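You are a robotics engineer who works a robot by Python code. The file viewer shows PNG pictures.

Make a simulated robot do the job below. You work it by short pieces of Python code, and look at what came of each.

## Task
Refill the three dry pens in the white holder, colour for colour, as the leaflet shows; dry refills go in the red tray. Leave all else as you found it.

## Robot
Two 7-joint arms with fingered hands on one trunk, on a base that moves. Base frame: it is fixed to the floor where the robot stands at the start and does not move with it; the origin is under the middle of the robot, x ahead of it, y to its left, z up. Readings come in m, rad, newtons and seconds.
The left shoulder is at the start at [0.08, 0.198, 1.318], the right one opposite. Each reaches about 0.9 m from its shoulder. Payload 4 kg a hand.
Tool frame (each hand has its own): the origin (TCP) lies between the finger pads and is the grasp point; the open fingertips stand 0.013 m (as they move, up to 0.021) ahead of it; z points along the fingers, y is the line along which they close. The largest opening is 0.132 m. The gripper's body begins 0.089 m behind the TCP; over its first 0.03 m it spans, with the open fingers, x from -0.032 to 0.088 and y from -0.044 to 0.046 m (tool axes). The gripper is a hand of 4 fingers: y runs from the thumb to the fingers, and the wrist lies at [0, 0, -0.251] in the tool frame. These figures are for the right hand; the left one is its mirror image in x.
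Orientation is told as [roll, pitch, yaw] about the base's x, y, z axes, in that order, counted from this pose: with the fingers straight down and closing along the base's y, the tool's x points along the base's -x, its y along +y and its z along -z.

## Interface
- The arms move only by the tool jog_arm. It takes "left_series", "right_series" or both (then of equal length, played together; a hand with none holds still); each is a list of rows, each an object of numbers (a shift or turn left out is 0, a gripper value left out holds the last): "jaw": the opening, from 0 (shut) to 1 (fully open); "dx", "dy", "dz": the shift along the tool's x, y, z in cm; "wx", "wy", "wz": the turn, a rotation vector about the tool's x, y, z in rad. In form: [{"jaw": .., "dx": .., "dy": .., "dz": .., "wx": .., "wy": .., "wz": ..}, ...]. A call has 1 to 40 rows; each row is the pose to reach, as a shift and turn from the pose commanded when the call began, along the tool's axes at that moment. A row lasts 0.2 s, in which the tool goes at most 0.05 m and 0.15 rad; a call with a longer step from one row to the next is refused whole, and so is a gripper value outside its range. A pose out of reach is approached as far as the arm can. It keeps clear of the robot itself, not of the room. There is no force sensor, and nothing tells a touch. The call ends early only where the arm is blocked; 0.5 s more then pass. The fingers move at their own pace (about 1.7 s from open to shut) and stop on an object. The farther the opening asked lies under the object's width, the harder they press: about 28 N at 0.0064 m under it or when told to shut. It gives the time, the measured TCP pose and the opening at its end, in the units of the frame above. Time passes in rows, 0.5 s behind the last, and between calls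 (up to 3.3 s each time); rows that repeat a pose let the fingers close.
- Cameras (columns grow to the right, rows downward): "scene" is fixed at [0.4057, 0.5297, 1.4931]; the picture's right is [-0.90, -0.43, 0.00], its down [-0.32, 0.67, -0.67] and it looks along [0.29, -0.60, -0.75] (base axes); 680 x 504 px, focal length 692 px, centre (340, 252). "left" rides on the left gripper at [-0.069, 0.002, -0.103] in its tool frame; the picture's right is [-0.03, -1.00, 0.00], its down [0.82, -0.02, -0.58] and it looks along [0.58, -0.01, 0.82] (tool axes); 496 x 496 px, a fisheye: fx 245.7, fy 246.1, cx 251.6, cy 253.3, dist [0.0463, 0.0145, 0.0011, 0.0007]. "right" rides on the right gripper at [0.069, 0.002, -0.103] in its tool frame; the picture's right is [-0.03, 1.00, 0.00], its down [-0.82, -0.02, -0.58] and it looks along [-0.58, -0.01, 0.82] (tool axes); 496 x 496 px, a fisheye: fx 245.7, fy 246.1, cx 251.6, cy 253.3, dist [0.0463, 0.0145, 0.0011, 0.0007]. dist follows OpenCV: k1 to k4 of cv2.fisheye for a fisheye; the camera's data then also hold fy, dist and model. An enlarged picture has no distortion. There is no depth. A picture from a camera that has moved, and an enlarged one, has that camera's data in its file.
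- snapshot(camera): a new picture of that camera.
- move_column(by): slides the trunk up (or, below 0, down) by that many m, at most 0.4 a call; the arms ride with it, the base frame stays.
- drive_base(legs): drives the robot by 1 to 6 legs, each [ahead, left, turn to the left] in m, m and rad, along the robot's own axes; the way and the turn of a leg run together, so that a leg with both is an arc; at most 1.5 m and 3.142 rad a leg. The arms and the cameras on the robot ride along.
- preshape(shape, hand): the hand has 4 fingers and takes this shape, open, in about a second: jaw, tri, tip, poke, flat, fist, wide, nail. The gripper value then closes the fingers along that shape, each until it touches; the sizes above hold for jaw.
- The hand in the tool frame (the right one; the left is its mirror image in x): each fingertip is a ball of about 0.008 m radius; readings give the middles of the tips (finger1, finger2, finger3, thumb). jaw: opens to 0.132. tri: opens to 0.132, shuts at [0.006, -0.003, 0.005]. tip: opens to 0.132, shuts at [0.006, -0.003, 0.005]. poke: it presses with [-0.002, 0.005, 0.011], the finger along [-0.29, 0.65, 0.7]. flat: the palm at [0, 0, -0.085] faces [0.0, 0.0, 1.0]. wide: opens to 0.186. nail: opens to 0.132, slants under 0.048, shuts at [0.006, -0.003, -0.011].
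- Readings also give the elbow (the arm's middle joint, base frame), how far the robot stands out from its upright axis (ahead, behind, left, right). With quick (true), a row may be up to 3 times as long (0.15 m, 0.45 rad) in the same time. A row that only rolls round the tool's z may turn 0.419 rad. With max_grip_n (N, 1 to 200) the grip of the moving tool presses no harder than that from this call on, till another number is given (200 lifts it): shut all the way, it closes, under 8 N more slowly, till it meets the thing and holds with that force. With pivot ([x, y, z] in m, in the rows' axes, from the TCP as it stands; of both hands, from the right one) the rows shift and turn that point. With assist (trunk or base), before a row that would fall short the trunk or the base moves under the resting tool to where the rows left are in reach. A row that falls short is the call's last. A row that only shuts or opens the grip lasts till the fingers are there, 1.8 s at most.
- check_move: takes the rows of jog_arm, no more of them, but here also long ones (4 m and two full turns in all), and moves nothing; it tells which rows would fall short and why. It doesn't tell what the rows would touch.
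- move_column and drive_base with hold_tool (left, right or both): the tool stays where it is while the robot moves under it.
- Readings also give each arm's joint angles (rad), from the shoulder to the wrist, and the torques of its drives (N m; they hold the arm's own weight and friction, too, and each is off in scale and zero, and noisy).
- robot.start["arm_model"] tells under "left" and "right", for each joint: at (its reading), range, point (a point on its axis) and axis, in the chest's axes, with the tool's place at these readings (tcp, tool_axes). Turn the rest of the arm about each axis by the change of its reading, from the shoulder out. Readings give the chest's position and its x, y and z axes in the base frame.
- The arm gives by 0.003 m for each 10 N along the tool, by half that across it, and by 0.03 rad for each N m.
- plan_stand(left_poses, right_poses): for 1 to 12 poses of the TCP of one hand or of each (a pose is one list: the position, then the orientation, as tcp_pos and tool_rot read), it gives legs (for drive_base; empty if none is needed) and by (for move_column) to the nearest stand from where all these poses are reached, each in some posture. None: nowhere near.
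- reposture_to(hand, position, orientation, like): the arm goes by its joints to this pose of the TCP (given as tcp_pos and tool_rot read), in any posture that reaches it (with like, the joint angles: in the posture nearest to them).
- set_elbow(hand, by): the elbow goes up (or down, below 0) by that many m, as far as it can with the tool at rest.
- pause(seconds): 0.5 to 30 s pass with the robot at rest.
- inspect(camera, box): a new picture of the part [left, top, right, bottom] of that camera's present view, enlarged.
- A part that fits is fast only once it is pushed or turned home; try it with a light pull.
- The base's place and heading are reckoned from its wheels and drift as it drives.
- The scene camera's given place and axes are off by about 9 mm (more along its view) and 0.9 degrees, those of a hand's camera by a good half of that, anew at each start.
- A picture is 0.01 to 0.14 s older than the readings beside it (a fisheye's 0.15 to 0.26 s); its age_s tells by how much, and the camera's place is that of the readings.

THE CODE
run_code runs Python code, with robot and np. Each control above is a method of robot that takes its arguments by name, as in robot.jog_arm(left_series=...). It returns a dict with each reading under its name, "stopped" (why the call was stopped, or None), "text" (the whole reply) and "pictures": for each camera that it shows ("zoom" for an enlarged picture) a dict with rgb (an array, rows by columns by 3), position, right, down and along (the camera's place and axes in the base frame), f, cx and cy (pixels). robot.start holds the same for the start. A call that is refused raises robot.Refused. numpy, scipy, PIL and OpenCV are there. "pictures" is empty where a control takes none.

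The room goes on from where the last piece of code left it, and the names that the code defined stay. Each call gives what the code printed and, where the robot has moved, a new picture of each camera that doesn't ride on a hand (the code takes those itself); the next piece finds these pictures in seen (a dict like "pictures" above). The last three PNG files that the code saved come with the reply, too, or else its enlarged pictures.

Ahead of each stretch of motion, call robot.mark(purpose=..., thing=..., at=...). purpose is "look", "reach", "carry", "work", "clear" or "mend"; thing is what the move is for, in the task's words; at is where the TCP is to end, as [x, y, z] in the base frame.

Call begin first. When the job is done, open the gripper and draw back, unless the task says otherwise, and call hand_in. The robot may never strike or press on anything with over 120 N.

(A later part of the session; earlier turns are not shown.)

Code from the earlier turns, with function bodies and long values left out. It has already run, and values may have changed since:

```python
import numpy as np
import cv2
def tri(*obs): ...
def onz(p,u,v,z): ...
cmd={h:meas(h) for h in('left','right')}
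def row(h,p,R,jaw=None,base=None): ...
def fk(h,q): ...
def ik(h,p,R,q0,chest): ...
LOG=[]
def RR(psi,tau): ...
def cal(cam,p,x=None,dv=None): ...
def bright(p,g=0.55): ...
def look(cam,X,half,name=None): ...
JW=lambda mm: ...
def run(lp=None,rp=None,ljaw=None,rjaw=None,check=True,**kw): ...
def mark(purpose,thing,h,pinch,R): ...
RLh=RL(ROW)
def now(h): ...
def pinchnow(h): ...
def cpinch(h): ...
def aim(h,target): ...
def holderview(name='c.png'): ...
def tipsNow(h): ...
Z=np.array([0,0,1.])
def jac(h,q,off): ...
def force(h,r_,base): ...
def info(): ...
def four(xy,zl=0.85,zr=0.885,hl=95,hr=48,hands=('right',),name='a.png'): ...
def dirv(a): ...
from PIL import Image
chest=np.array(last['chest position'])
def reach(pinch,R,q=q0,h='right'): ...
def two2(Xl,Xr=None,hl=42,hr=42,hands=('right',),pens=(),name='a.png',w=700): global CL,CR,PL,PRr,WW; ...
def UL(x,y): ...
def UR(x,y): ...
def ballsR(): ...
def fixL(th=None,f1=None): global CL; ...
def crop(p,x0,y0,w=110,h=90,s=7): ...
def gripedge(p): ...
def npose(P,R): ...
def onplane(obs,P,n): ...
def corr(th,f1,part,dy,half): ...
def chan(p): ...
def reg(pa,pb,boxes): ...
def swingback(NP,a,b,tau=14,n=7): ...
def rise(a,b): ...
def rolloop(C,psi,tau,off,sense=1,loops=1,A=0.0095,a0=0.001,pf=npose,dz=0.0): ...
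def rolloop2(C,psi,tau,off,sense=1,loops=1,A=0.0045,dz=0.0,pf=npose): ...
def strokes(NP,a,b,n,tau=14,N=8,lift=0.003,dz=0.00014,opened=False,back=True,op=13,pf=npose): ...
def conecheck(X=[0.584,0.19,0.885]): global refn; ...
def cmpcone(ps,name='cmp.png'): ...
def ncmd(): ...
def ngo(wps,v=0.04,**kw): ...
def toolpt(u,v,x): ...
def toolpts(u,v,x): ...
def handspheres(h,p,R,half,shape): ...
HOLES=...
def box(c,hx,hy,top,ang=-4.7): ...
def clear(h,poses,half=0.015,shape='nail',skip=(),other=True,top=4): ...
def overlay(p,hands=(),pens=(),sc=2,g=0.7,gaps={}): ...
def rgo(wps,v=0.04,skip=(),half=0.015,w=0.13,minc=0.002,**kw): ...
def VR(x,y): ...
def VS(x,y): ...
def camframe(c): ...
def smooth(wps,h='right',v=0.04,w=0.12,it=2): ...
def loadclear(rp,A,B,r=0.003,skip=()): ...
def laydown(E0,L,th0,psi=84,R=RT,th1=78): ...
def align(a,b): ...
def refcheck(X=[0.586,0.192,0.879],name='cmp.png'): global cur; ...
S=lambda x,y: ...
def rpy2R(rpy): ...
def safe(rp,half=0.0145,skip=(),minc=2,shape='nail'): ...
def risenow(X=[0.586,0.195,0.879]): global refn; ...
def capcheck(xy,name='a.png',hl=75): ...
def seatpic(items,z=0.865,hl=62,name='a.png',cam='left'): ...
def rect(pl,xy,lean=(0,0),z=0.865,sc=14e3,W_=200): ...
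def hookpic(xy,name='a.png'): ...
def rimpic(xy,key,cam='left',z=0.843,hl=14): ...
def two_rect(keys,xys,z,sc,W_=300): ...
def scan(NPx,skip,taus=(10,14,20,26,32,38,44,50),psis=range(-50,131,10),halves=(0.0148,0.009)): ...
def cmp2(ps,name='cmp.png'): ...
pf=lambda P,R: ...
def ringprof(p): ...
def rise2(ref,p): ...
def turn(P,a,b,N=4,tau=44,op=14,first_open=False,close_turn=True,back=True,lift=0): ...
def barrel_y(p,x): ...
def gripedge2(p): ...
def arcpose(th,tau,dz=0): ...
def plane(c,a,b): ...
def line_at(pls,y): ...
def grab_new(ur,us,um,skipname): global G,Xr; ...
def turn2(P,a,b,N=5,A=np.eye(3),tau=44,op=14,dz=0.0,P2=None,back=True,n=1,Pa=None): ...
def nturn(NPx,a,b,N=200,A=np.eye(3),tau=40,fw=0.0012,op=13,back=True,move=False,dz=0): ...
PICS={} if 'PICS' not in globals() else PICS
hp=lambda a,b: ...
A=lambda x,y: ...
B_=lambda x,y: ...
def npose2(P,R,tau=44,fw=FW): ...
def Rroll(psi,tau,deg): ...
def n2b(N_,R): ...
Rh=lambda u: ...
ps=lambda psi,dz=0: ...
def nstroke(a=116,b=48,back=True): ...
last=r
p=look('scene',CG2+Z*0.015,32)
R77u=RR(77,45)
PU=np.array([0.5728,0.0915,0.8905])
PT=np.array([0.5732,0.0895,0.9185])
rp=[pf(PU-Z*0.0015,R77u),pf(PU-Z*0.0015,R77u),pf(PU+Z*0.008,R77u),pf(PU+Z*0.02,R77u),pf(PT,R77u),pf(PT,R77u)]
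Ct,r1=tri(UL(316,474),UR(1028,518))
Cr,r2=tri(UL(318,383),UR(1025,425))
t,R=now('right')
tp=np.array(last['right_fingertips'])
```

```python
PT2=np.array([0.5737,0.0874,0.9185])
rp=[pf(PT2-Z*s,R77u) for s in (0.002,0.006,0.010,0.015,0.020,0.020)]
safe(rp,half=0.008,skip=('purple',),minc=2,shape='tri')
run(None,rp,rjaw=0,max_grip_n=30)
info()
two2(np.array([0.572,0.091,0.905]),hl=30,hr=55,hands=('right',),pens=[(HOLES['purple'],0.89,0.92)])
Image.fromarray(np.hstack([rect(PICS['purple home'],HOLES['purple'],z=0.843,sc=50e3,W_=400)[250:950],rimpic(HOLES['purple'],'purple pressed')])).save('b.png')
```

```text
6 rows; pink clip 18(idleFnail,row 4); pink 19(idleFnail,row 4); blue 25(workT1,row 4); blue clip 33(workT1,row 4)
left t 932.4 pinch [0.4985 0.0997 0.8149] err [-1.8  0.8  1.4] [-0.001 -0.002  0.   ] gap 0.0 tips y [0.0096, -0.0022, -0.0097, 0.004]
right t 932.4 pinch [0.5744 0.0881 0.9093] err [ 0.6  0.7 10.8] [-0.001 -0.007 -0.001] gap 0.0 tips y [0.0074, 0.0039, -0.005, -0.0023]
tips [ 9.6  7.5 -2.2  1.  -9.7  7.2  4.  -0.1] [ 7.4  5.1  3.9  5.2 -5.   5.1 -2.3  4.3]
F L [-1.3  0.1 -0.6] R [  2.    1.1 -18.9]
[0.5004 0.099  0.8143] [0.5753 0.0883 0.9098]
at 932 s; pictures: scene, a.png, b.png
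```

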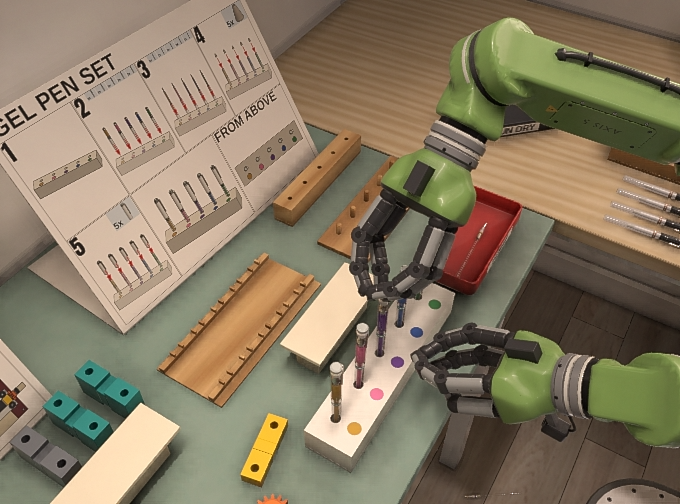

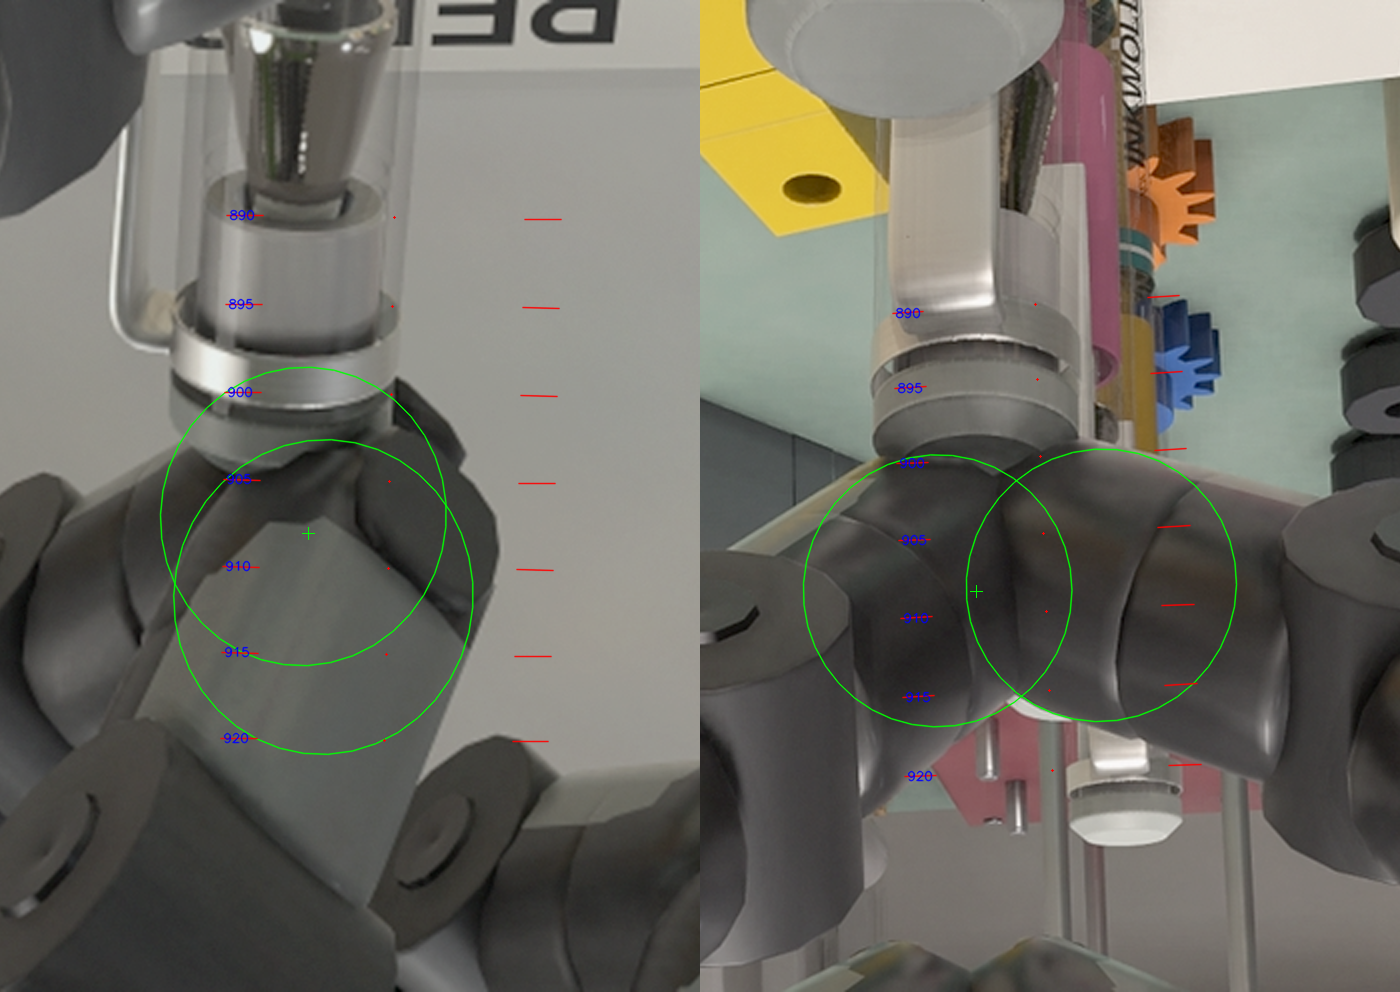

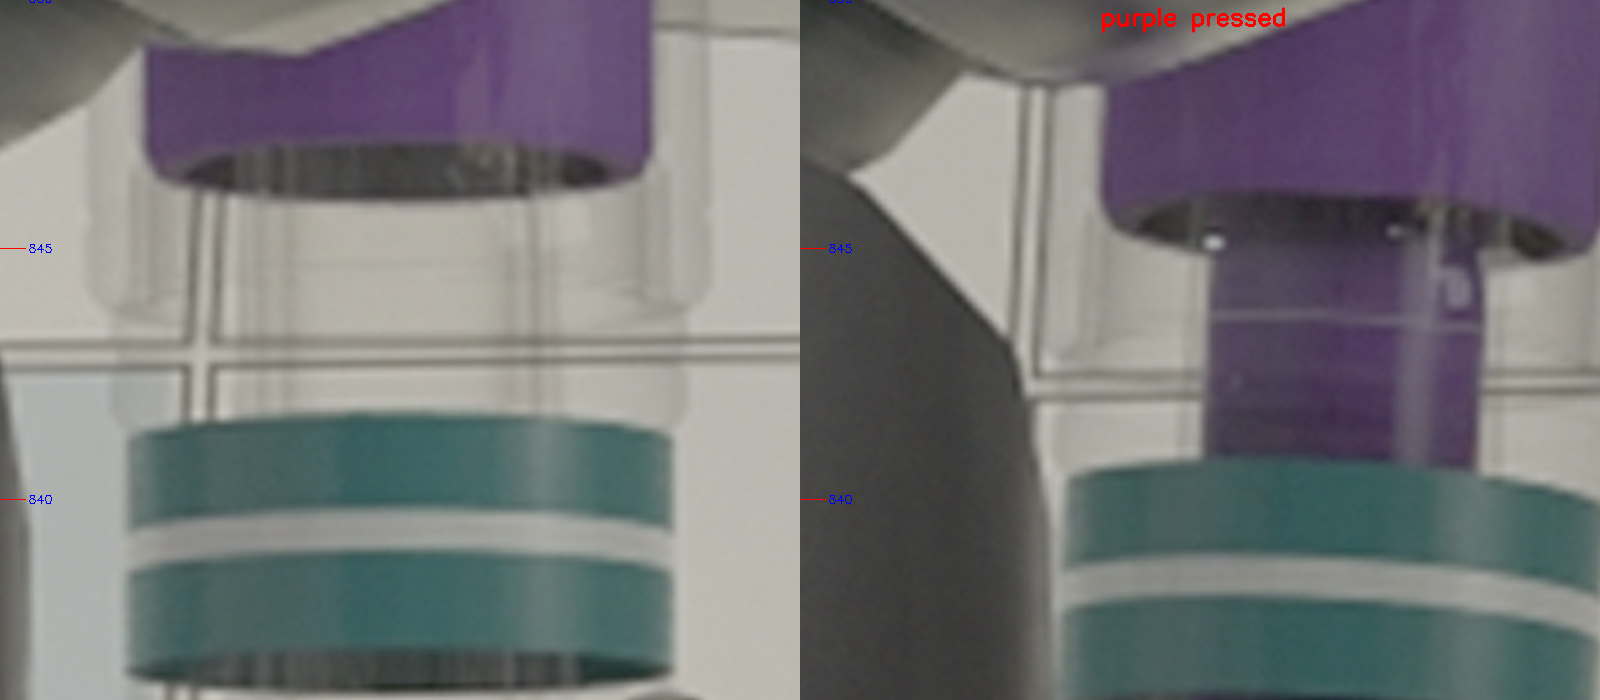

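```python
c0=cpinch('right')
wp=[(c0+np.array([-0.0007,0.0015,0.004]),R77u),(c0+np.array([-0.0015,0.0040,0.0075]),R77u),(c0+np.array([-0.002,0.0055,0.0105]),R77u),(c0+np.array([-0.002,0.0055,0.015]),R77u),(c0+np.array([-0.002,0.0055,0.035]),R77u)]
rp=[pf(*w) for w in wp]
mark('clear','purple pen','right',wp[-1][0],R77u)
run(None,rp,rjaw=0,max_grip_n=30)
two2(np.array([0.572,0.092,0.868]),hl=55,hr=70,hands=(),pens=[(HOLES['purple'],0.83,0.91)])
Image.fromarray(np.hstack([rimpic(HOLES['purple'],'purple rim'),rect(PICS['pink rim'],HOLES['pink'],z=0.843,sc=50e3,W_=400)[250:950]])).save('b.png')
for k,v in last.items():
    if k not in('pictures','text'): print(k,v)
```

```text
left t 934.0 pinch [0.5    0.0991 0.8132] err [-0.3  0.2 -0.3] [-0.001  0.     0.001] gap 0.0 tips y [0.0096, -0.0022, -0.0097, 0.004]
right t 934.0 pinch [0.5716 0.0943 0.9313] err [-0.1  1.4 -2.2] [-0.001  0.001 -0.001] gap 0.0 tips y [0.0074, 0.0039, -0.005, -0.0037]
stopped None
time 934.0
left_tcp_pos [0.504, 0.0988, 0.8314]
left_tool_rot [0.002, 1.082, 3.062]
left_finger_gap 0.0
left_shape tip
left_fingertips [[-0.0179, 0.0096, 0.0075], [0.0181, -0.0022, 0.001], [0.0174, -0.0097, 0.0072], [-0.0194, 0.004, -0.0001]]
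left_joint angles [-0.38, -0.796, 0.808, 1.45, -0.464, -0.548, -0.737]
left_joint torques [-0.41, 2.37, 11.04, 9.84, -0.14, 0.7, -0.1]
left_elbow [0.0039, 0.229, 1.021]
right_tcp_pos [0.5737, 0.1033, 0.9476]
right_tool_rot [0.001, -0.784, 1.342]
right_finger_gap 0.0
right_shape tri
right_fingertips [[0.0182, 0.0074, 0.0051], [-0.018, 0.0039, 0.0052], [-0.0187, -0.005, 0.0051], [0.0182, -0.0037, 0.0054]]
right_joint angles [-0.276, 0.04, 0.956, 0.867, 1.21, -1.744, -2.042]
right_joint torques [-0.02, 15.29, 12.57, 6.88, 0.81, 0.56, -0.08]
right_elbow [0.2438, -0.1545, 1.0739]
right joints allow a turn about the tool's z of [5.236, -1.047]
trunk travel left (down, up) [-0.71, 0.13]
robot x, y, heading [0.0005, -0.0003, -0.001]
stands out [0.619, 0.275, 0.315, 0.281]
chest position [0.002, -0.0005, 1.3038]
chest axes [[1.0, 0.0, -0.0014], [0.0, 1.0, -0.0004], [0.0014, 0.0004, 1.0]]
at 936 s; pictures: scene, a.png, b.png
```

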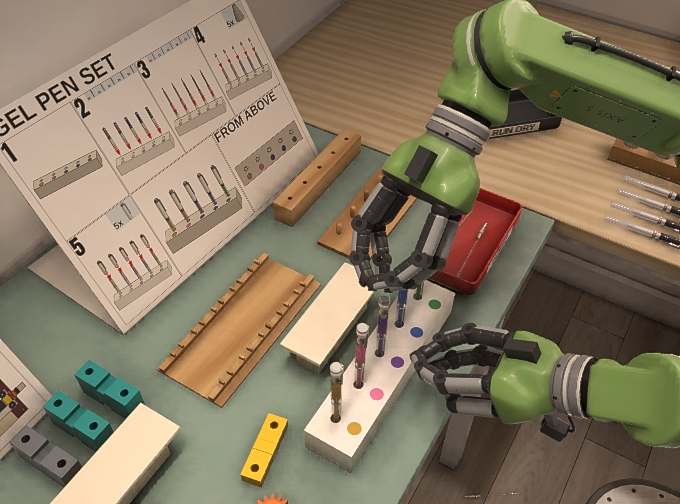

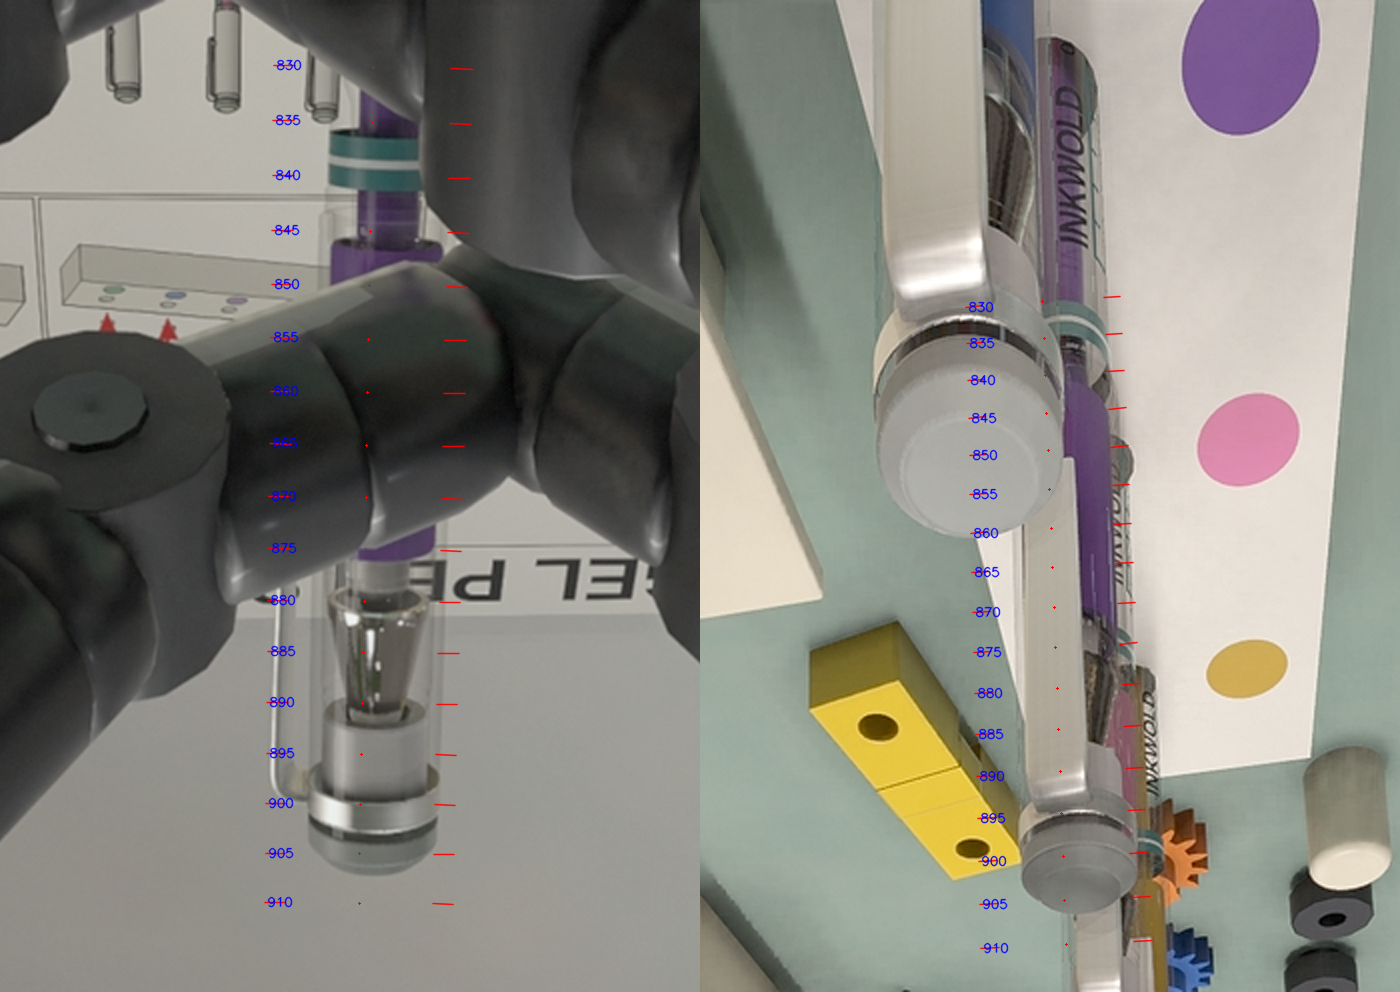

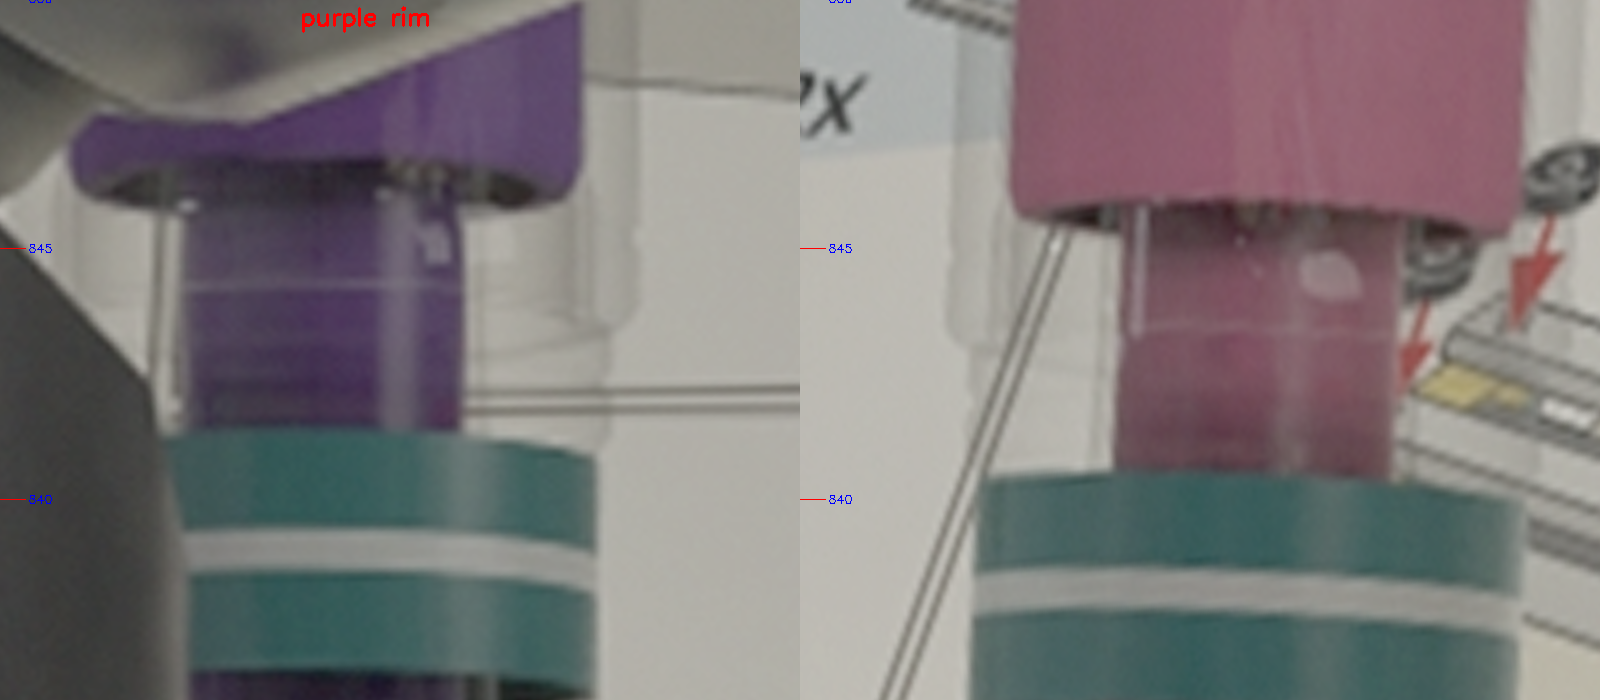

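```python
st=robot.start
print({k:v for k,v in st.items() if k not in('pictures','arm_model','text')})
print(st['arm_model'])
ims=[cv2.resize(bright(st['pictures'][c],0.7),None,fx=1.6,fy=1.6,interpolation=cv2.INTER_CUBIC) for c in('left','right') if c in st['pictures']]
print(st['pictures'].keys())
if ims: Image.fromarray(np.hstack(ims)).save('a.png')
ims=[cv2.resize(bright(robot.snapshot(camera=c)['pictures'][c],0.7),None,fx=1.6,fy=1.6,interpolation=cv2.INTER_CUBIC) for c in('left','right')]
Image.fromarray(np.hstack(ims)).save('b.png')
Image.fromarray(cv2.resize(bright(st['pictures']['scene'],0.7),None,fx=2,fy=2,interpolation=cv2.INTER_CUBIC)).save('c.png')
```

```text
{'stopped': None, 'time': 0.0, 'left_tcp_pos': [0.3711, 0.1123, 0.9234], 'left_tool_rot': [-0.001, 0.0, -0.001], 'left_finger_gap': 0.1321, 'left_shape': 'jaw', 'left_fingertips': [[-0.0178, 0.0741, 0.0049], [0.0181, 0.0743, 0.005], [0.0181, -0.0745, 0.0055], [-0.0181, -0.0743, 0.0047]], 'left_joint angles': [-0.283, -0.792, 1.422, 1.349, 2.065, 2.616, -2.365], 'left_joint torques': [-0.74, 3.77, 14.44, 8.93, 0.1, 0.04, -0.09], 'left_elbow': [0.0905, 0.1953, 1.0868], 'right_tcp_pos': [0.3694, -0.1225, 0.9684], 'right_tool_rot': [-0.001, 0.001, 0.001], 'right_finger_gap': 0.1321, 'right_shape': 'jaw', 'right_fingertips': [[0.0179, 0.0741, 0.0047], [-0.0175, 0.0739, 0.005], [-0.0184, -0.074, 0.0043], [0.0186, -0.074, 0.0054]], 'right_joint angles': [-0.255, -0.869, 1.607, 1.323, 1.847, 2.861, 0.532], 'right_joint torques': [-0.08, 5.46, 11.37, 6.37, 0.05, 0.01, -0.03], 'right_elbow': [0.0927, -0.1985, 1.1088], 'trunk travel left (down, up)': [-0.727, 0.113], 'robot x, y, heading': [0.0005, -0.0003, -0.001], 'stands out': [0.466, 0.275, 0.299, 0.296], 'chest position': [0.003, -0.0006, 1.3177], 'chest axes':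 [[1.0, 0.0, -0.001], [0.0, 1.0, 0.0], [0.001, 0.0, 1.0]]}
{'left': {'at': [-0.28362, -0.79168, 1.42297, 1.34984, 2.06403, 2.6166, -2.36492], 'range': [[-1.8675, 1.8675], [-1.15192, 2.16421], [-0.45379, 1.65806], [0.03491, 2.56563], [-2.86234, 2.86234], [-2.86234, 2.86234], [-3.00197, 3.00197]], 'point': [[0.0786, 0.1976, 0.1003], [0.0787, 0.1976, 0.0002], [-0.0359, 0.231, -0.1179], [0.0873, 0.1951, -0.2321], [0.1871, 0.166, -0.2261], [0.3697, 0.1128, -0.1431], [0.3697, 0.1128, -0.2131]], 'axis': [[-0.001, 0.0, 1.0], [-0.2798, -0.9601, -0.0002], [-0.2798, -0.9601, -0.0002], [-0.2798, -0.9601, -0.0002], [-0.88, 0.2565, -0.3998], [-0.6183, 0.607, 0.4993], [-0.0011, 0.0003, 1.0]], 'slides': [False, False, False, False, False, False, False], 'tcp': [0.3699, 0.1127, -0.3945], 'tool_axes': [[-1.0, 0.0, -0.0011], [0.0, 1.0, -0.0003], [0.0011, -0.0003, -1.0]]}, 'right': {'at': [-0.25552, -0.86987, 1.60692, 1.32313, 1.84691, 2.86007, 0.53163], 'range': [[-1.8675, 1.8675], [-1.15192, 2.16421], [-0.45379, 1.65806], [0.03491, 2.56563], [-2.86234, 2.86234], [-2.86234, 2.86234], [-3.00197, 3.00197]], 'point': [[0.0786, -0.1975, 0.1003], [0.0787, -0.1975, 0.0002], [-0.0453, -0.2299, -0.1082], [0.0898, -0.1947, -0.2082], [0.1896, -0.1686, -0.194], [0.3666, -0.1223, -0.0963], [0.3667, -0.1223, -0.1663]], 'axis': [[0.001, 0.0, -1.0], [0.2527, -0.9675, 0.0003], [0.2527, -0.9675, 0.0003], [0.2527, -0.9675, 0.0003], [0.8535, 0.223, 0.471], [0.7469, 0.439, -0.4994], [0.001, 0.0, -1.0]], 'slides': [False, False, False, False, False, False, False], 'tcp': [0.3669, -0.1223, -0.3476], 'tool_axes': [[-1.0, 0.0, -0.001], [0.0, 1.0, 0.0], [0.001, 0.0, -1.0]]}}
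dict_keys(['scene', 'right', 'left'])
at 938 s; pictures: a.png, b.png, c.png
```

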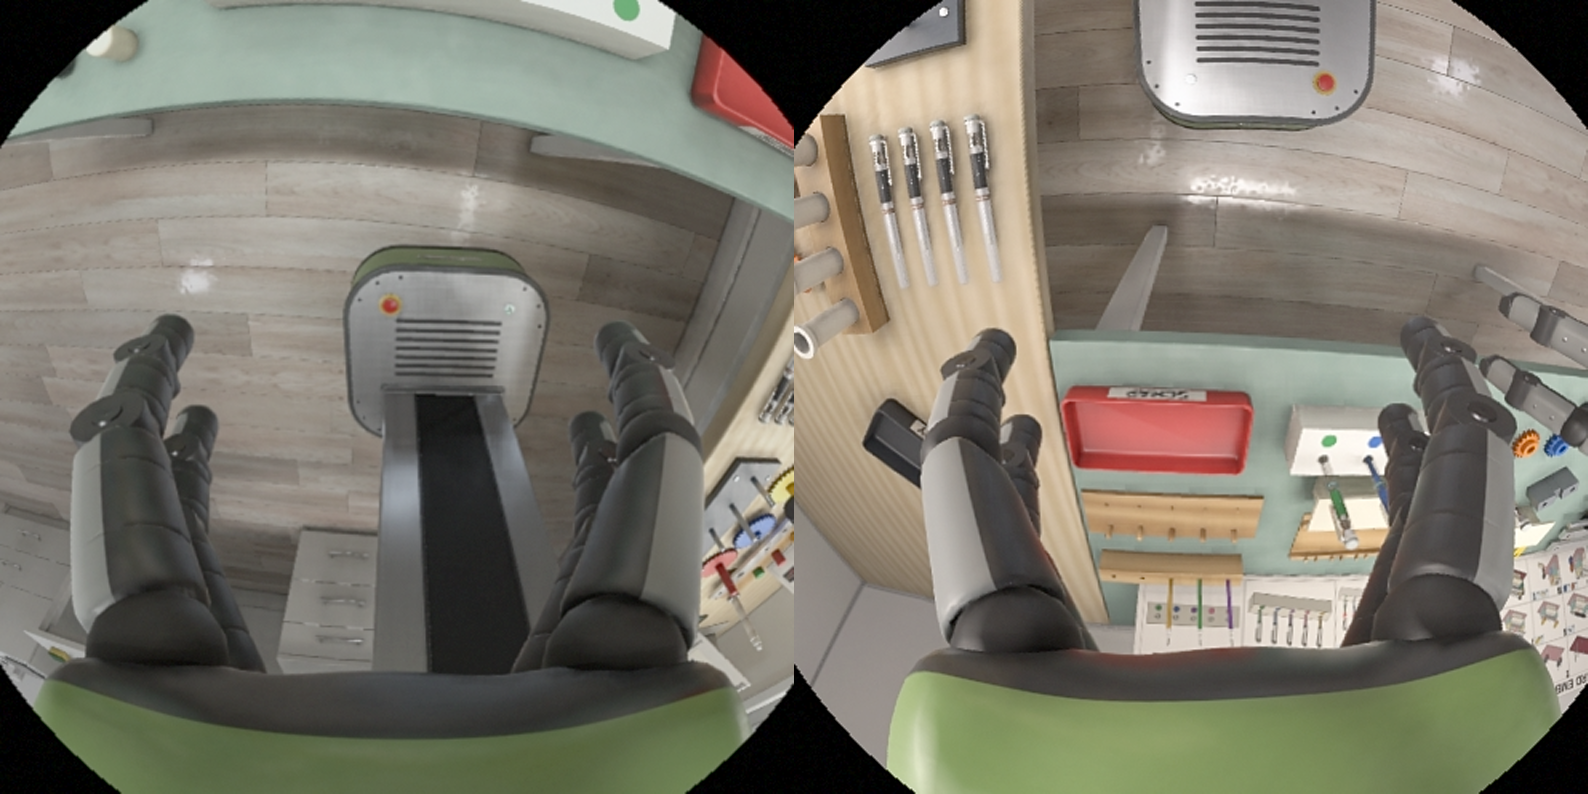

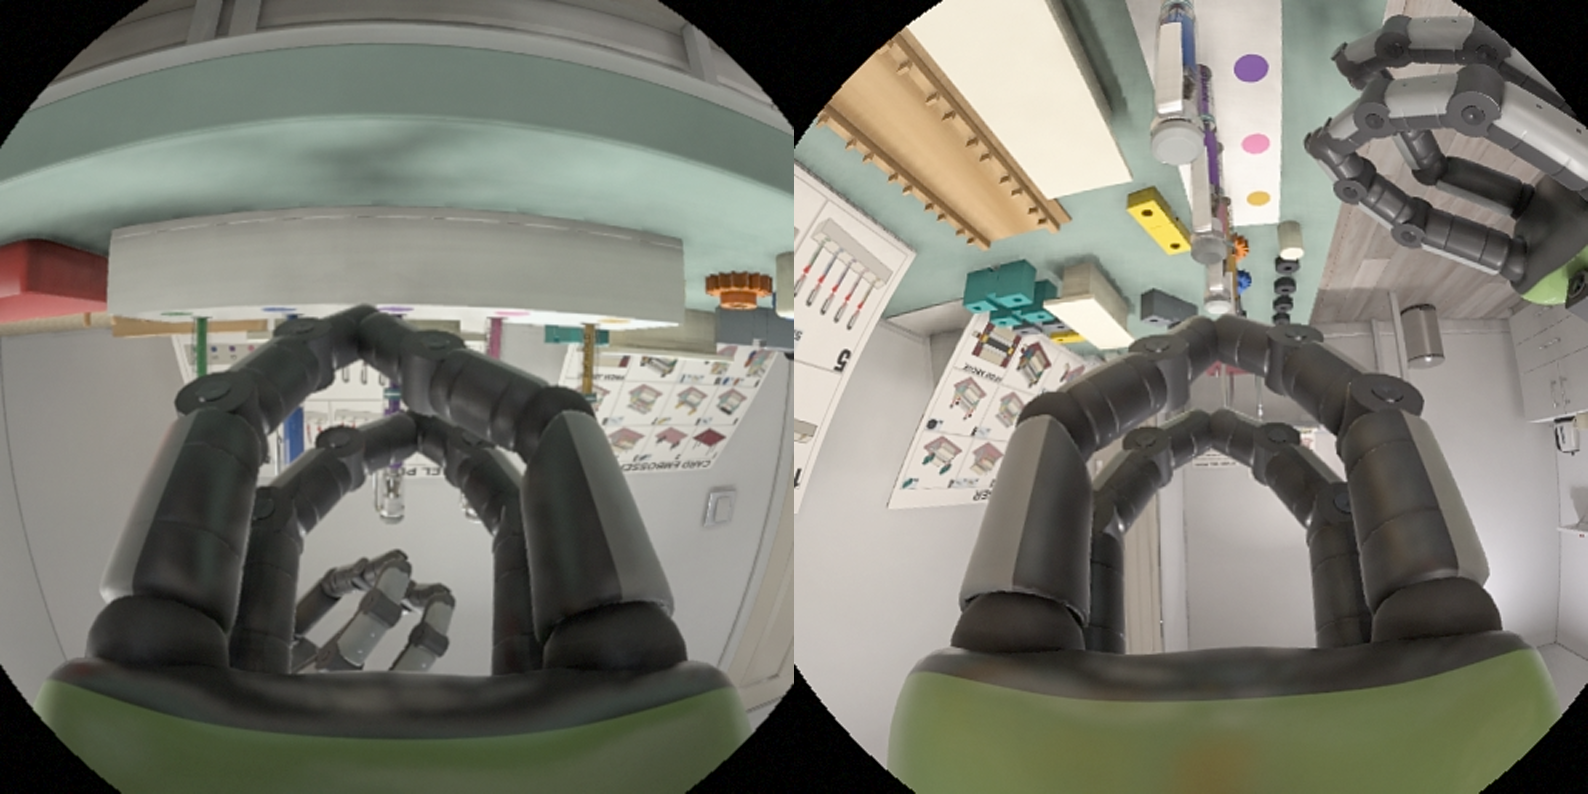

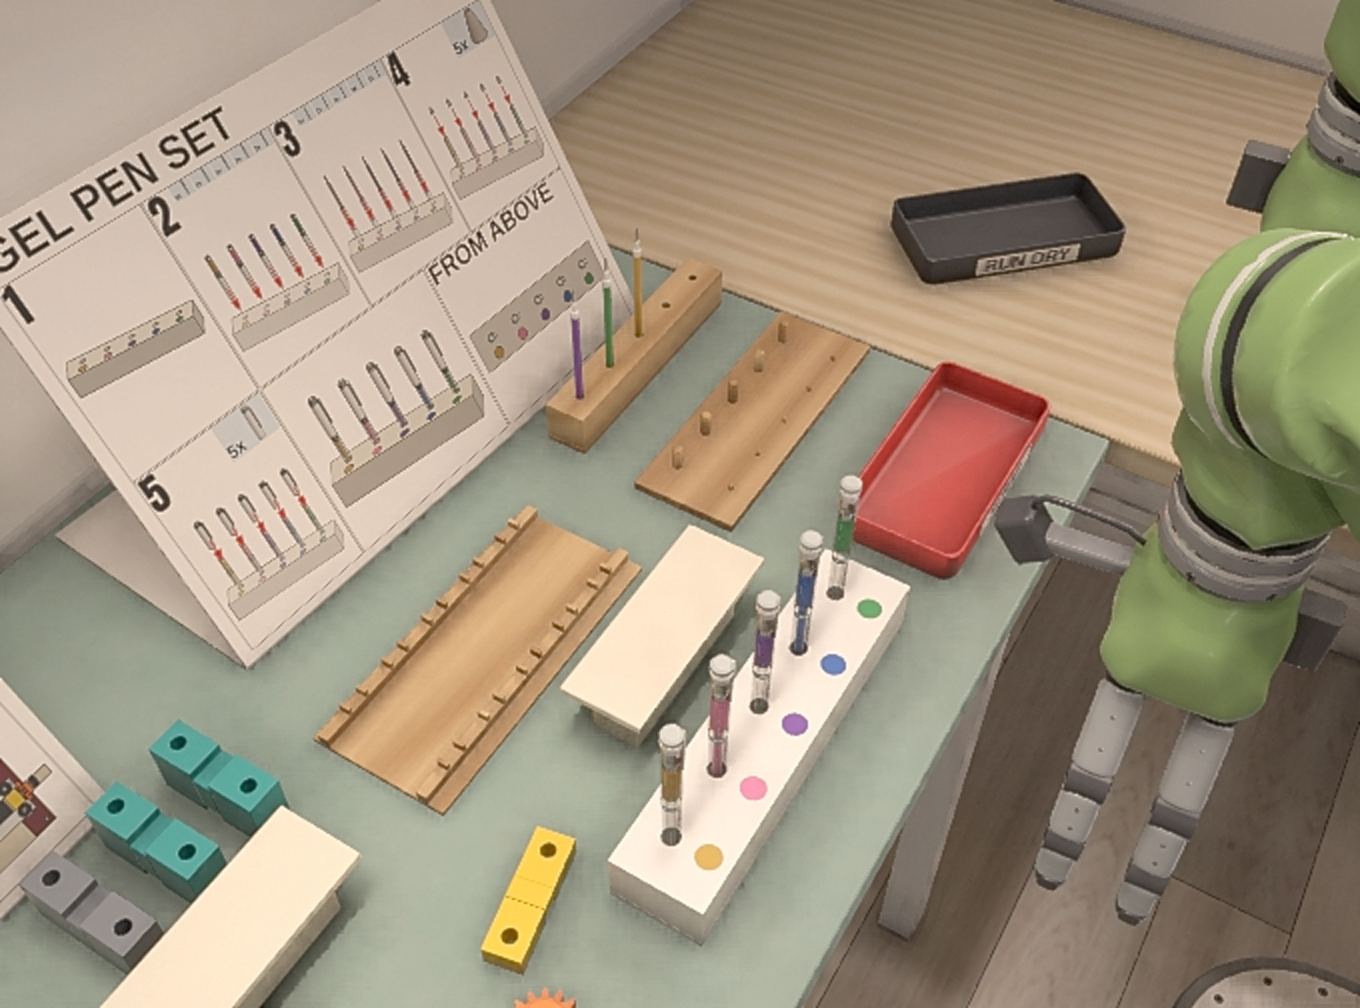

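```python
np.set_printoptions(precision=4,suppress=True)
sR=cal('right',st['pictures']['right']);sL=cal('left',st['pictures']['left']);sS=cal('scene',robot.snapshot(camera='scene')['pictures']['scene'])
print('side table edge (right start)');
for u,v in[(1022,5),(1026,100),(1033,200),(1042,300),(1048,335)]: print([onz(sR,(u-794)/1.6,v/1.6,z)[:2] for z in(0.74,0.76,0.78)])
print('scene')
for u,v in[(1110,441),(1250,483),(1358,520)]: print([onz(sS,u/2,v/2,z)[:2] for z in(0.74,0.76,0.78)])
print('green edge')
for u,v in[(1110,439),(1000,648),(805,1000)]: print(onz(sS,u/2,v/2,0.76))
print('base outline (left start)')
for z in(0.15,0.2,0.25,0.3):
    print(z,[onz(sL,u/1.6,v/1.6,z)[:2] for u,v in[(440,266),(347,330),(547,330),(380,272),(510,275)]],[onz(sR,(u-794)/1.6,v/1.6,z)[:2] for u,v in[(1260,124),(1138,50),(1373,50)]])
print('red button',tri((sL,389/1.6,305/1.6),(sR,(1325-794)/1.6,83/1.6)))
print('legs',onz(sL,531/1.6,145/1.6,0),onz(sL,150/1.6,127/1.6,0),onz(sR,(1160-794)/1.6,227/1.6,0),onz(sR,(1478-794)/1.6,270/1.6,0))
print('side thing at floor',[onz(sL,u/1.6,v/1.6,0) for u,v in[(733,200),(700,290),(675,355)]],[onz(sS,u/2,v/2,0) for u,v in[(1070,545),(1200,595),(1358,655)]])
print('drawers behind',[onz(sL,u/1.6,v/1.6,0) for u,v in[(303,530),(378,533),(100,540),(5,505)]])
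```

```text
side table edge (right start)
[array([ 0.1574, -0.2511]), array([ 0.1656, -0.2436]), array([ 0.1737, -0.2361])]
[array([ 0.2345, -0.2559]), array([ 0.2381, -0.2481]), array([ 0.2416, -0.2403])]
[array([ 0.3172, -0.2623]), array([ 0.3158, -0.2541]), array([ 0.3144, -0.246 ])]
[array([ 0.4084, -0.272 ]), array([ 0.4016, -0.2632]), array([ 0.3947, -0.2545])]
[array([ 0.4447, -0.274 ]), array([ 0.4356, -0.2652]), array([ 0.4266, -0.2563])]
scene
[array([ 0.446 , -0.2861]), array([ 0.445 , -0.2641]), array([ 0.4439, -0.2422])]
[array([ 0.3418, -0.2888]), array([ 0.3436, -0.2668]), array([ 0.3453, -0.2448])]
[array([ 0.2646, -0.2862]), array([ 0.2685, -0.2643]), array([ 0.2723, -0.2423])]
green edge
[ 0.4455 -0.2662  0.76  ]
[ 0.4601 -0.0442  0.76  ]
[0.4825 0.2273 0.76  ]
base outline (left start)
0.15 [array([0.1912, 0.0168]), array([0.0258, 0.2337]), array([ 0.0432, -0.2676]), array([0.1735, 0.152 ]), array([ 0.1791, -0.148 ])] [array([0.2275, 0.0161]), array([ 0.0583, -0.233 ]), array([0.0434, 0.2638])]
0.2 [array([0.2056, 0.0221]), array([0.0497, 0.2266]), array([ 0.0661, -0.2459]), array([0.189 , 0.1496]), array([ 0.1942, -0.1332])] [array([0.2311, 0.0084]), array([ 0.071 , -0.2272]), array([0.0569, 0.2428])]
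0.25 [array([0.2201, 0.0275]), array([0.0736, 0.2195]), array([ 0.089 , -0.2242]), array([0.2044, 0.1472]), array([ 0.2094, -0.1184])] [array([0.2347, 0.0008]), array([ 0.0837, -0.2214]), array([0.0705, 0.2217])]
0.3 [array([0.2345, 0.0328]), array([0.0975, 0.2124]), array([ 0.1119, -0.2026]), array([0.2199, 0.1448]), array([ 0.2245, -0.1036])] [array([ 0.2383, -0.0069]), array([ 0.0965, -0.2156]), array([0.084 , 0.2006])]
red button (array([0.1461, 0.1244, 0.2703]), [0.0062, 0.0062])
legs [ 0.479  -0.2046  0.    ] [0.5569 0.7536 0.    ] [ 0.4791 -0.2252  0.    ] [0.5759 0.7599 0.    ]
side thing at floor [array([ 0.4534, -0.8605,  0.    ]), array([ 0.1584, -0.8378,  0.    ]), array([-0.0802, -0.8331,  0.    ])] [array([ 0.4805, -0.8658,  0.    ]), array([ 0.2958, -0.8566,  0.    ]), array([ 0.0863, -0.8474,  0.    ])]
drawers behind [array([-1.0139,  0.52  ,  0.    ]), array([-1.0148,  0.182 ,  0.    ]), array([-1.3286,  1.8449,  0.    ]), array([-1.142 ,  2.5812,  0.    ])]
at 940 s; pictures: none, as the robot has not moved
```

```python
print(chest)
nl=[l for l in LOG if l.get('right_shape')=='nail']
for l in nl[-60::12]: print(l['time'],l['right_finger_gap'],l['right_fingertips'])
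Rf=RR(30.6,0);print(Rf)
q0=np.array(last['right_joint angles'])
tgt=np.array([0.395,-0.183,0.005])
for bx,by in[(-0.05,0.15),(-0.1,0.15),(-0.1,0.2),(-0.15,0.15)]:
    for cz in(0.75,0.70,0.65,0.60):
        ch=np.array([bx+0.002,by,cz])
        q,e=ik('right',tgt,Rf,q0,ch);a,b,pts=fk('right',q)
        print(bx,by,cz,round(e,4),q.round(2))
print(pts)
print(robot.plan_stand(right_poses=[[0.395,-0.183,0.005,0,0,0.534]])['text'])
```

```text
[0.0019 0.0011 1.3131]
711.3 0.0134 [[0.0178, 0.0147, -0.0106], [-0.0185, 0.0151, -0.0107], [-0.0181, -0.0141, -0.0113], [0.0188, -0.0152, -0.0108]]
756.5 0.0088 [[0.018, 0.0121, -0.011], [-0.0177, 0.0119, -0.0106], [-0.0174, -0.0136, -0.0111], [0.019, -0.012, -0.01]]
789.4 0.0112 [[0.018, 0.0149, -0.0108], [-0.019, 0.0143, -0.0111], [-0.0182, -0.0135, -0.0109], [0.0187, -0.0135, -0.0106]]
814.3 0.0008 [[0.0175, 0.0084, -0.0098], [-0.0179, 0.0064, -0.0119], [-0.0182, -0.007, -0.0114], [0.0197, -0.0104, -0.0102]]
879.1 0.0144 [[0.0183, 0.0151, -0.0111], [-0.0178, 0.0148, -0.0105], [-0.0184, -0.0144, -0.0112], [0.0193, -0.0146, -0.0105]]
[[-0.8607 -0.509   0.    ]
 [-0.509   0.8607  0.    ]
 [ 0.      0.     -1.    ]]
-0.05 0.15 0.75 0.0 [ 0.36  0.27  0.22  0.48  0.31 -1.14 -2.15]
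-0.05 0.15 0.7 0.0 [ 0.36  0.03  0.49  0.66  0.4  -1.4  -2.06]
-0.05 0.15 0.65 0.0 [ 0.36 -0.12  0.67  0.79  0.48 -1.61 -1.98]
-0.05 0.15 0.6 0.0 [ 0.36 -0.22  0.81  0.89  0.56 -1.8  -1.9 ]
-0.1 0.15 0.75 0.0633 [ 0.32  0.71 -0.21  0.33  0.24 -0.9  -2.18]
-0.1 0.15 0.7 0.0 [ 0.32  0.32  0.29  0.5   0.37 -1.31 -2.05]
-0.1 0.15 0.65 0.0 [ 0.32  0.12  0.54  0.64  0.45 -1.55 -1.97]
-0.1 0.15 0.6 0.0 [ 0.32  0.    0.71  0.74  0.54 -1.74 -1.88]
-0.1 0.2 0.75 0.1291 [ 0.42  0.71 -0.21  0.33  0.22 -0.84 -2.31]
-0.1 0.2 0.7 0.0 [ 0.42  0.48  0.15  0.43  0.34 -1.25 -2.18]
-0.1 0.2 0.65 0.0 [ 0.42  0.23  0.46  0.58  0.44 -1.51 -2.08]
-0.1 0.2 0.6 0.0 [ 0.42  0.1   0.65  0.69  0.53 -1.72 -2.  ]
-0.15 0.15 0.75 0.2454 [ 0.28  0.72 -0.21  0.33  0.19 -0.75 -2.2 ]
-0.15 0.15 0.7 0.0469 [ 0.28  0.82 -0.21  0.33  0.28 -1.05 -2.11]
-0.15 0.15 0.65 0.0 [ 0.28  0.44  0.3   0.47  0.41 -1.43 -1.98]
-0.15 0.15 0.6 0.0 [ 0.28  0.27  0.54  0.58  0.5  -1.66 -1.89]
[[ 0.0786 -0.1975  0.1003]
 [ 0.0787 -0.1975  0.0002]
 [ 0.1213 -0.2099 -0.1617]
 [ 0.2615 -0.2509 -0.2519]
 [ 0.3473 -0.2759 -0.3054]
 [ 0.543  -0.333  -0.3437]
 [ 0.543  -0.333  -0.4137]]
legs: []
by: -0.7
at 942 s; pictures: scene
```

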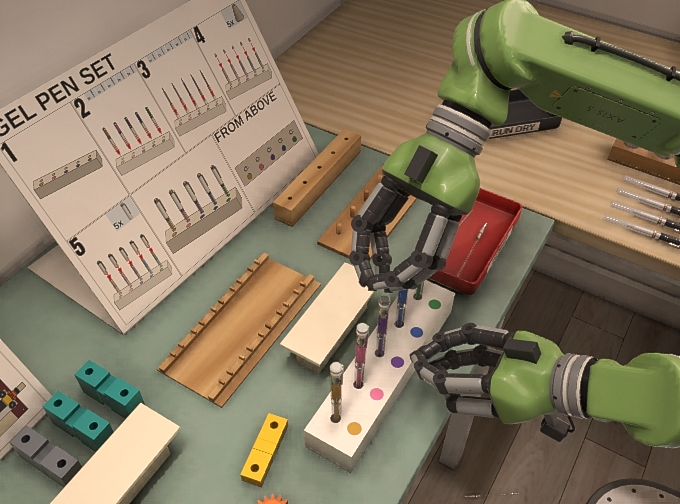

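```python
Pc=cpinch('right');R0=cmd['right'][1]
TR=np.array([0.41,-0.20,0.925])
rp=smooth([(Pc+np.array([-0.01,-0.01,0.035]),R0),(np.array([0.50,-0.06,0.965]),RR(55,22)),(TR,RR(30.6,0))],v=0.04)
safe(rp,half=0.008,skip=(),minc=3,shape='tri')
Pl=cpinch('left');TL=np.array([0.41,0.19,0.98])
lp=smooth([(Pl+np.array([-0.06,0.02,0.01]),RLh),(TL,RLh)],h='left',v=0.025)
print(len(rp),len(lp));n=max(len(rp),len(lp));rp+=[rp[-1]]*(n-len(rp));lp+=[lp[-1]]*(n-len(lp))
print(clear('left',lp[:2],0.02,shape='tri',other=False),'|',clear('left',lp[2:],0.074,shape='tri',other=False))
dm=[]
for (a,Ra),(b,Rb) in zip(lp,rp):
    P,r,_=handspheres('left',a,Ra,0.074,'tri');Q,rq,_=handspheres('right',b,Rb,0.01,'tri')
    dm.append((np.linalg.norm(P[:,None]-Q[None],axis=2)-r[:,None]-rq[None]).min())
print(np.round(dm,3))
print(robot.check_move(left_series=[row('left',*x) for x in lp],right_series=[row('right',*x) for x in rp])['text'])
ch=np.array(last['chest position']);q=np.array(last['right_joint angles']);ql=np.array(last['left_joint angles'])
for x,y in zip(rp,lp):
    q,e=ik('right',*x,q,ch);ql,el=ik('left',*y,ql,ch);print(q.round(2),round(e,3),ql.round(2),round(el,3))
print(fk('right',q)[2]+ch,fk('left',ql)[2]+ch)
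```

```text
11 rows; purple 40(workTnail,row 0); purple clip 42(workTnail,row 0); blue 54(workT0,row 0); pink clip 57(workFnail,row 0)
11 11
holder 33(workTnail,row 0); table 47(workFnail,row 0); purple 52(idleFnail,row 0); pink 54(idleTnail,row 0) | table 64(workTnail,row 0); holder 76(workTnail,row 0); blue 90(idleFnail,row 0); orange 90(idleTnail,row 0)
[0.1   0.115 0.105 0.095 0.094 0.1   0.115 0.137 0.168 0.206 0.225]
every row is in reach
left fingertips at the last pose, as now bent (base frame): [[0.412, 0.181, 0.979], [0.424, 0.191, 1.014], [0.43, 0.198, 1.011], [0.405, 0.186, 0.982]]
right fingertips at the last pose, as now bent (base frame): [[0.406, -0.194, 0.925], [0.438, -0.178, 0.925], [0.443, -0.185, 0.925], [0.411, -0.202, 0.925]]
[-0.26  0.01  1.01  0.89  1.24 -1.8  -2.  ] 0.0 [-0.38 -0.83  0.81  1.48 -0.47 -0.54 -0.73] 0.0
[-0.25 -0.1   1.13  0.95  1.21 -1.91 -1.84] 0.0 [-0.39 -0.91  0.8   1.55 -0.5  -0.54 -0.7 ] 0.0
[-0.23 -0.19  1.22  0.99  1.17 -2.01 -1.72] 0.0 [-0.37 -0.99  0.81  1.62 -0.48 -0.53 -0.73] 0.0
[-0.22 -0.27  1.3   1.03  1.13 -2.09 -1.61] 0.0 [-0.34 -1.07  0.86  1.68 -0.4  -0.53 -0.82] 0.0
[-0.2  -0.35  1.37  1.05  1.1  -2.18 -1.51] 0.0 [-0.29 -1.15  0.9   1.75 -0.29 -0.53 -0.95] 0.0
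[-0.18 -0.43  1.43  1.06  1.08 -2.26 -1.41] 0.0 [-0.23 -1.15  0.84  1.87 -0.14 -0.57 -1.1 ] 0.0
[-0.16 -0.5   1.49  1.06  1.06 -2.33 -1.32] 0.0 [-0.17 -1.15  0.79  1.98  0.01 -0.63 -1.24] 0.0
[-0.12 -0.57  1.54  1.05  1.05 -2.39 -1.24] 0.0 [-0.1  -1.15  0.76  2.08  0.15 -0.7  -1.36] 0.0
[-0.09 -0.63  1.59  1.04  1.03 -2.45 -1.17] 0.0 [-0.03 -1.15  0.73  2.17  0.28 -0.78 -1.46] 0.0
[-0.04 -0.68  1.62  1.02  1.01 -2.5  -1.11] 0.0 [ 0.06 -1.15  0.72  2.25  0.41 -0.87 -1.54] 0.0
[-0.02 -0.71  1.63  1.01  1.   -2.53 -1.08] 0.0 [ 0.1  -1.15  0.72  2.28  0.47 -0.91 -1.58] 0.0
[[ 0.0806 -0.198   1.4041]
 [ 0.0807 -0.198   1.304 ]
 [-0.028  -0.2002  1.1761]
 [ 0.128  -0.1971  1.1045]
 [ 0.2321 -0.1949  1.1063]
 [ 0.4255 -0.1908  1.1813]
 [ 0.4255 -0.1908  1.1113]] [[ 0.0806  0.1971  1.4041]
 [ 0.0807  0.1971  1.304 ]
 [-0.0719  0.1821  1.2355]
 [-0.1093  0.1784  1.0679]
 [-0.0059  0.1885  1.0598]
 [ 0.1928  0.208   1.1162]
 [ 0.2544  0.2028  1.0834]]
at 944 s; pictures: scene
```

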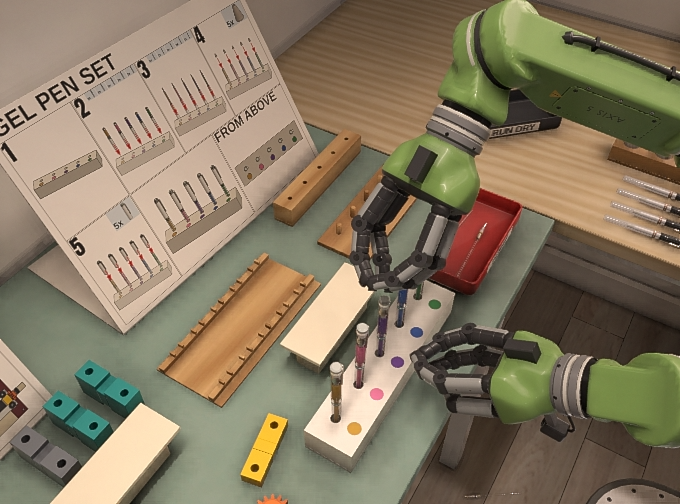

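```python
TL=np.array([0.44,0.20,0.98])
lp=smooth([(Pl+np.array([-0.05,0.02,0.015]),RLh),(TL,RLh)],h='left',v=0.023)
n=max(len(rp),len(lp));lp+=[lp[-1]]*(n-len(lp));rp+=[rp[-1]]*(n-len(rp))
dm=[]
for (a,Ra),(b,Rb) in zip(lp,rp):
    P,r,_=handspheres('left',a,Ra,0.074,'tri');Q,rq,_=handspheres('right',b,Rb,0.01,'tri')
    dm.append((np.linalg.norm(P[:,None]-Q[None],axis=2)-r[:,None]-rq[None]).min())
print(min(dm));assert min(dm)>0.05
robot.mark(purpose='mend',thing='dry purple refill on the floor',at=[0.39,-0.186,0.014])
run(lp,rp,ljaw=[0,0]+[1.0]*(n-2),rjaw=0,max_grip_n=30)
ims=[cv2.resize(bright(robot.snapshot(camera=c)['pictures'][c],0.7),None,fx=1.6,fy=1.6,interpolation=cv2.INTER_CUBIC) for c in('left','right')]
Image.fromarray(np.hstack(ims)).save('a.png')
p=look('right',[0.386,-0.188,0.003],45);Image.fromarray(overlay(p)).save('b.png')
print(last['stands out'],last['right_elbow'],last['left_elbow'],last['chest position'])
```

```text
0.08489707514614887
CHECK FAILED left hand would fall short: row 11 (row 11: the arm would meet the robot's body; short by 0.014 m and 0.0 rad; the last pose is in reach with the trunk moved by -0.1 m; with assist the robot looks for a place from which the rows are in reach)
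left fingertips at the last pose, as now bent (base frame): [[0.442, 0.191, 0.979], [0.454, 0.201, 1.014], [0.46, 0.208, 1.011], [0.435, 0.196, 0.981]]
right fingertips at the last pose, as now bent (base frame): [[0.406, -0.194, 0.925], [0.438, -0.178, 0.925], [0.443, -0.185, 0.925], [0.411, -0.202, 0.925]]
Traceback (most recent call last):
  File "code381", line 10, in <module>
    run(lp,rp,ljaw=[0,0]+[1.0]*(n-2),rjaw=0,max_grip_n=30)
    ~~~^^^^^^^^^^^^^^^^^^^^^^^^^^^^^^^^^^^^^^^^^^^^^^^^^^^
  File "code29", line 21, in run
    print('CHECK FAILED',t);raise RuntimeError('check')
                            ^^^^^^^^^^^^^^^^^^^^^^^^^^^
RuntimeError: check
at 944 s; pictures: scene
```

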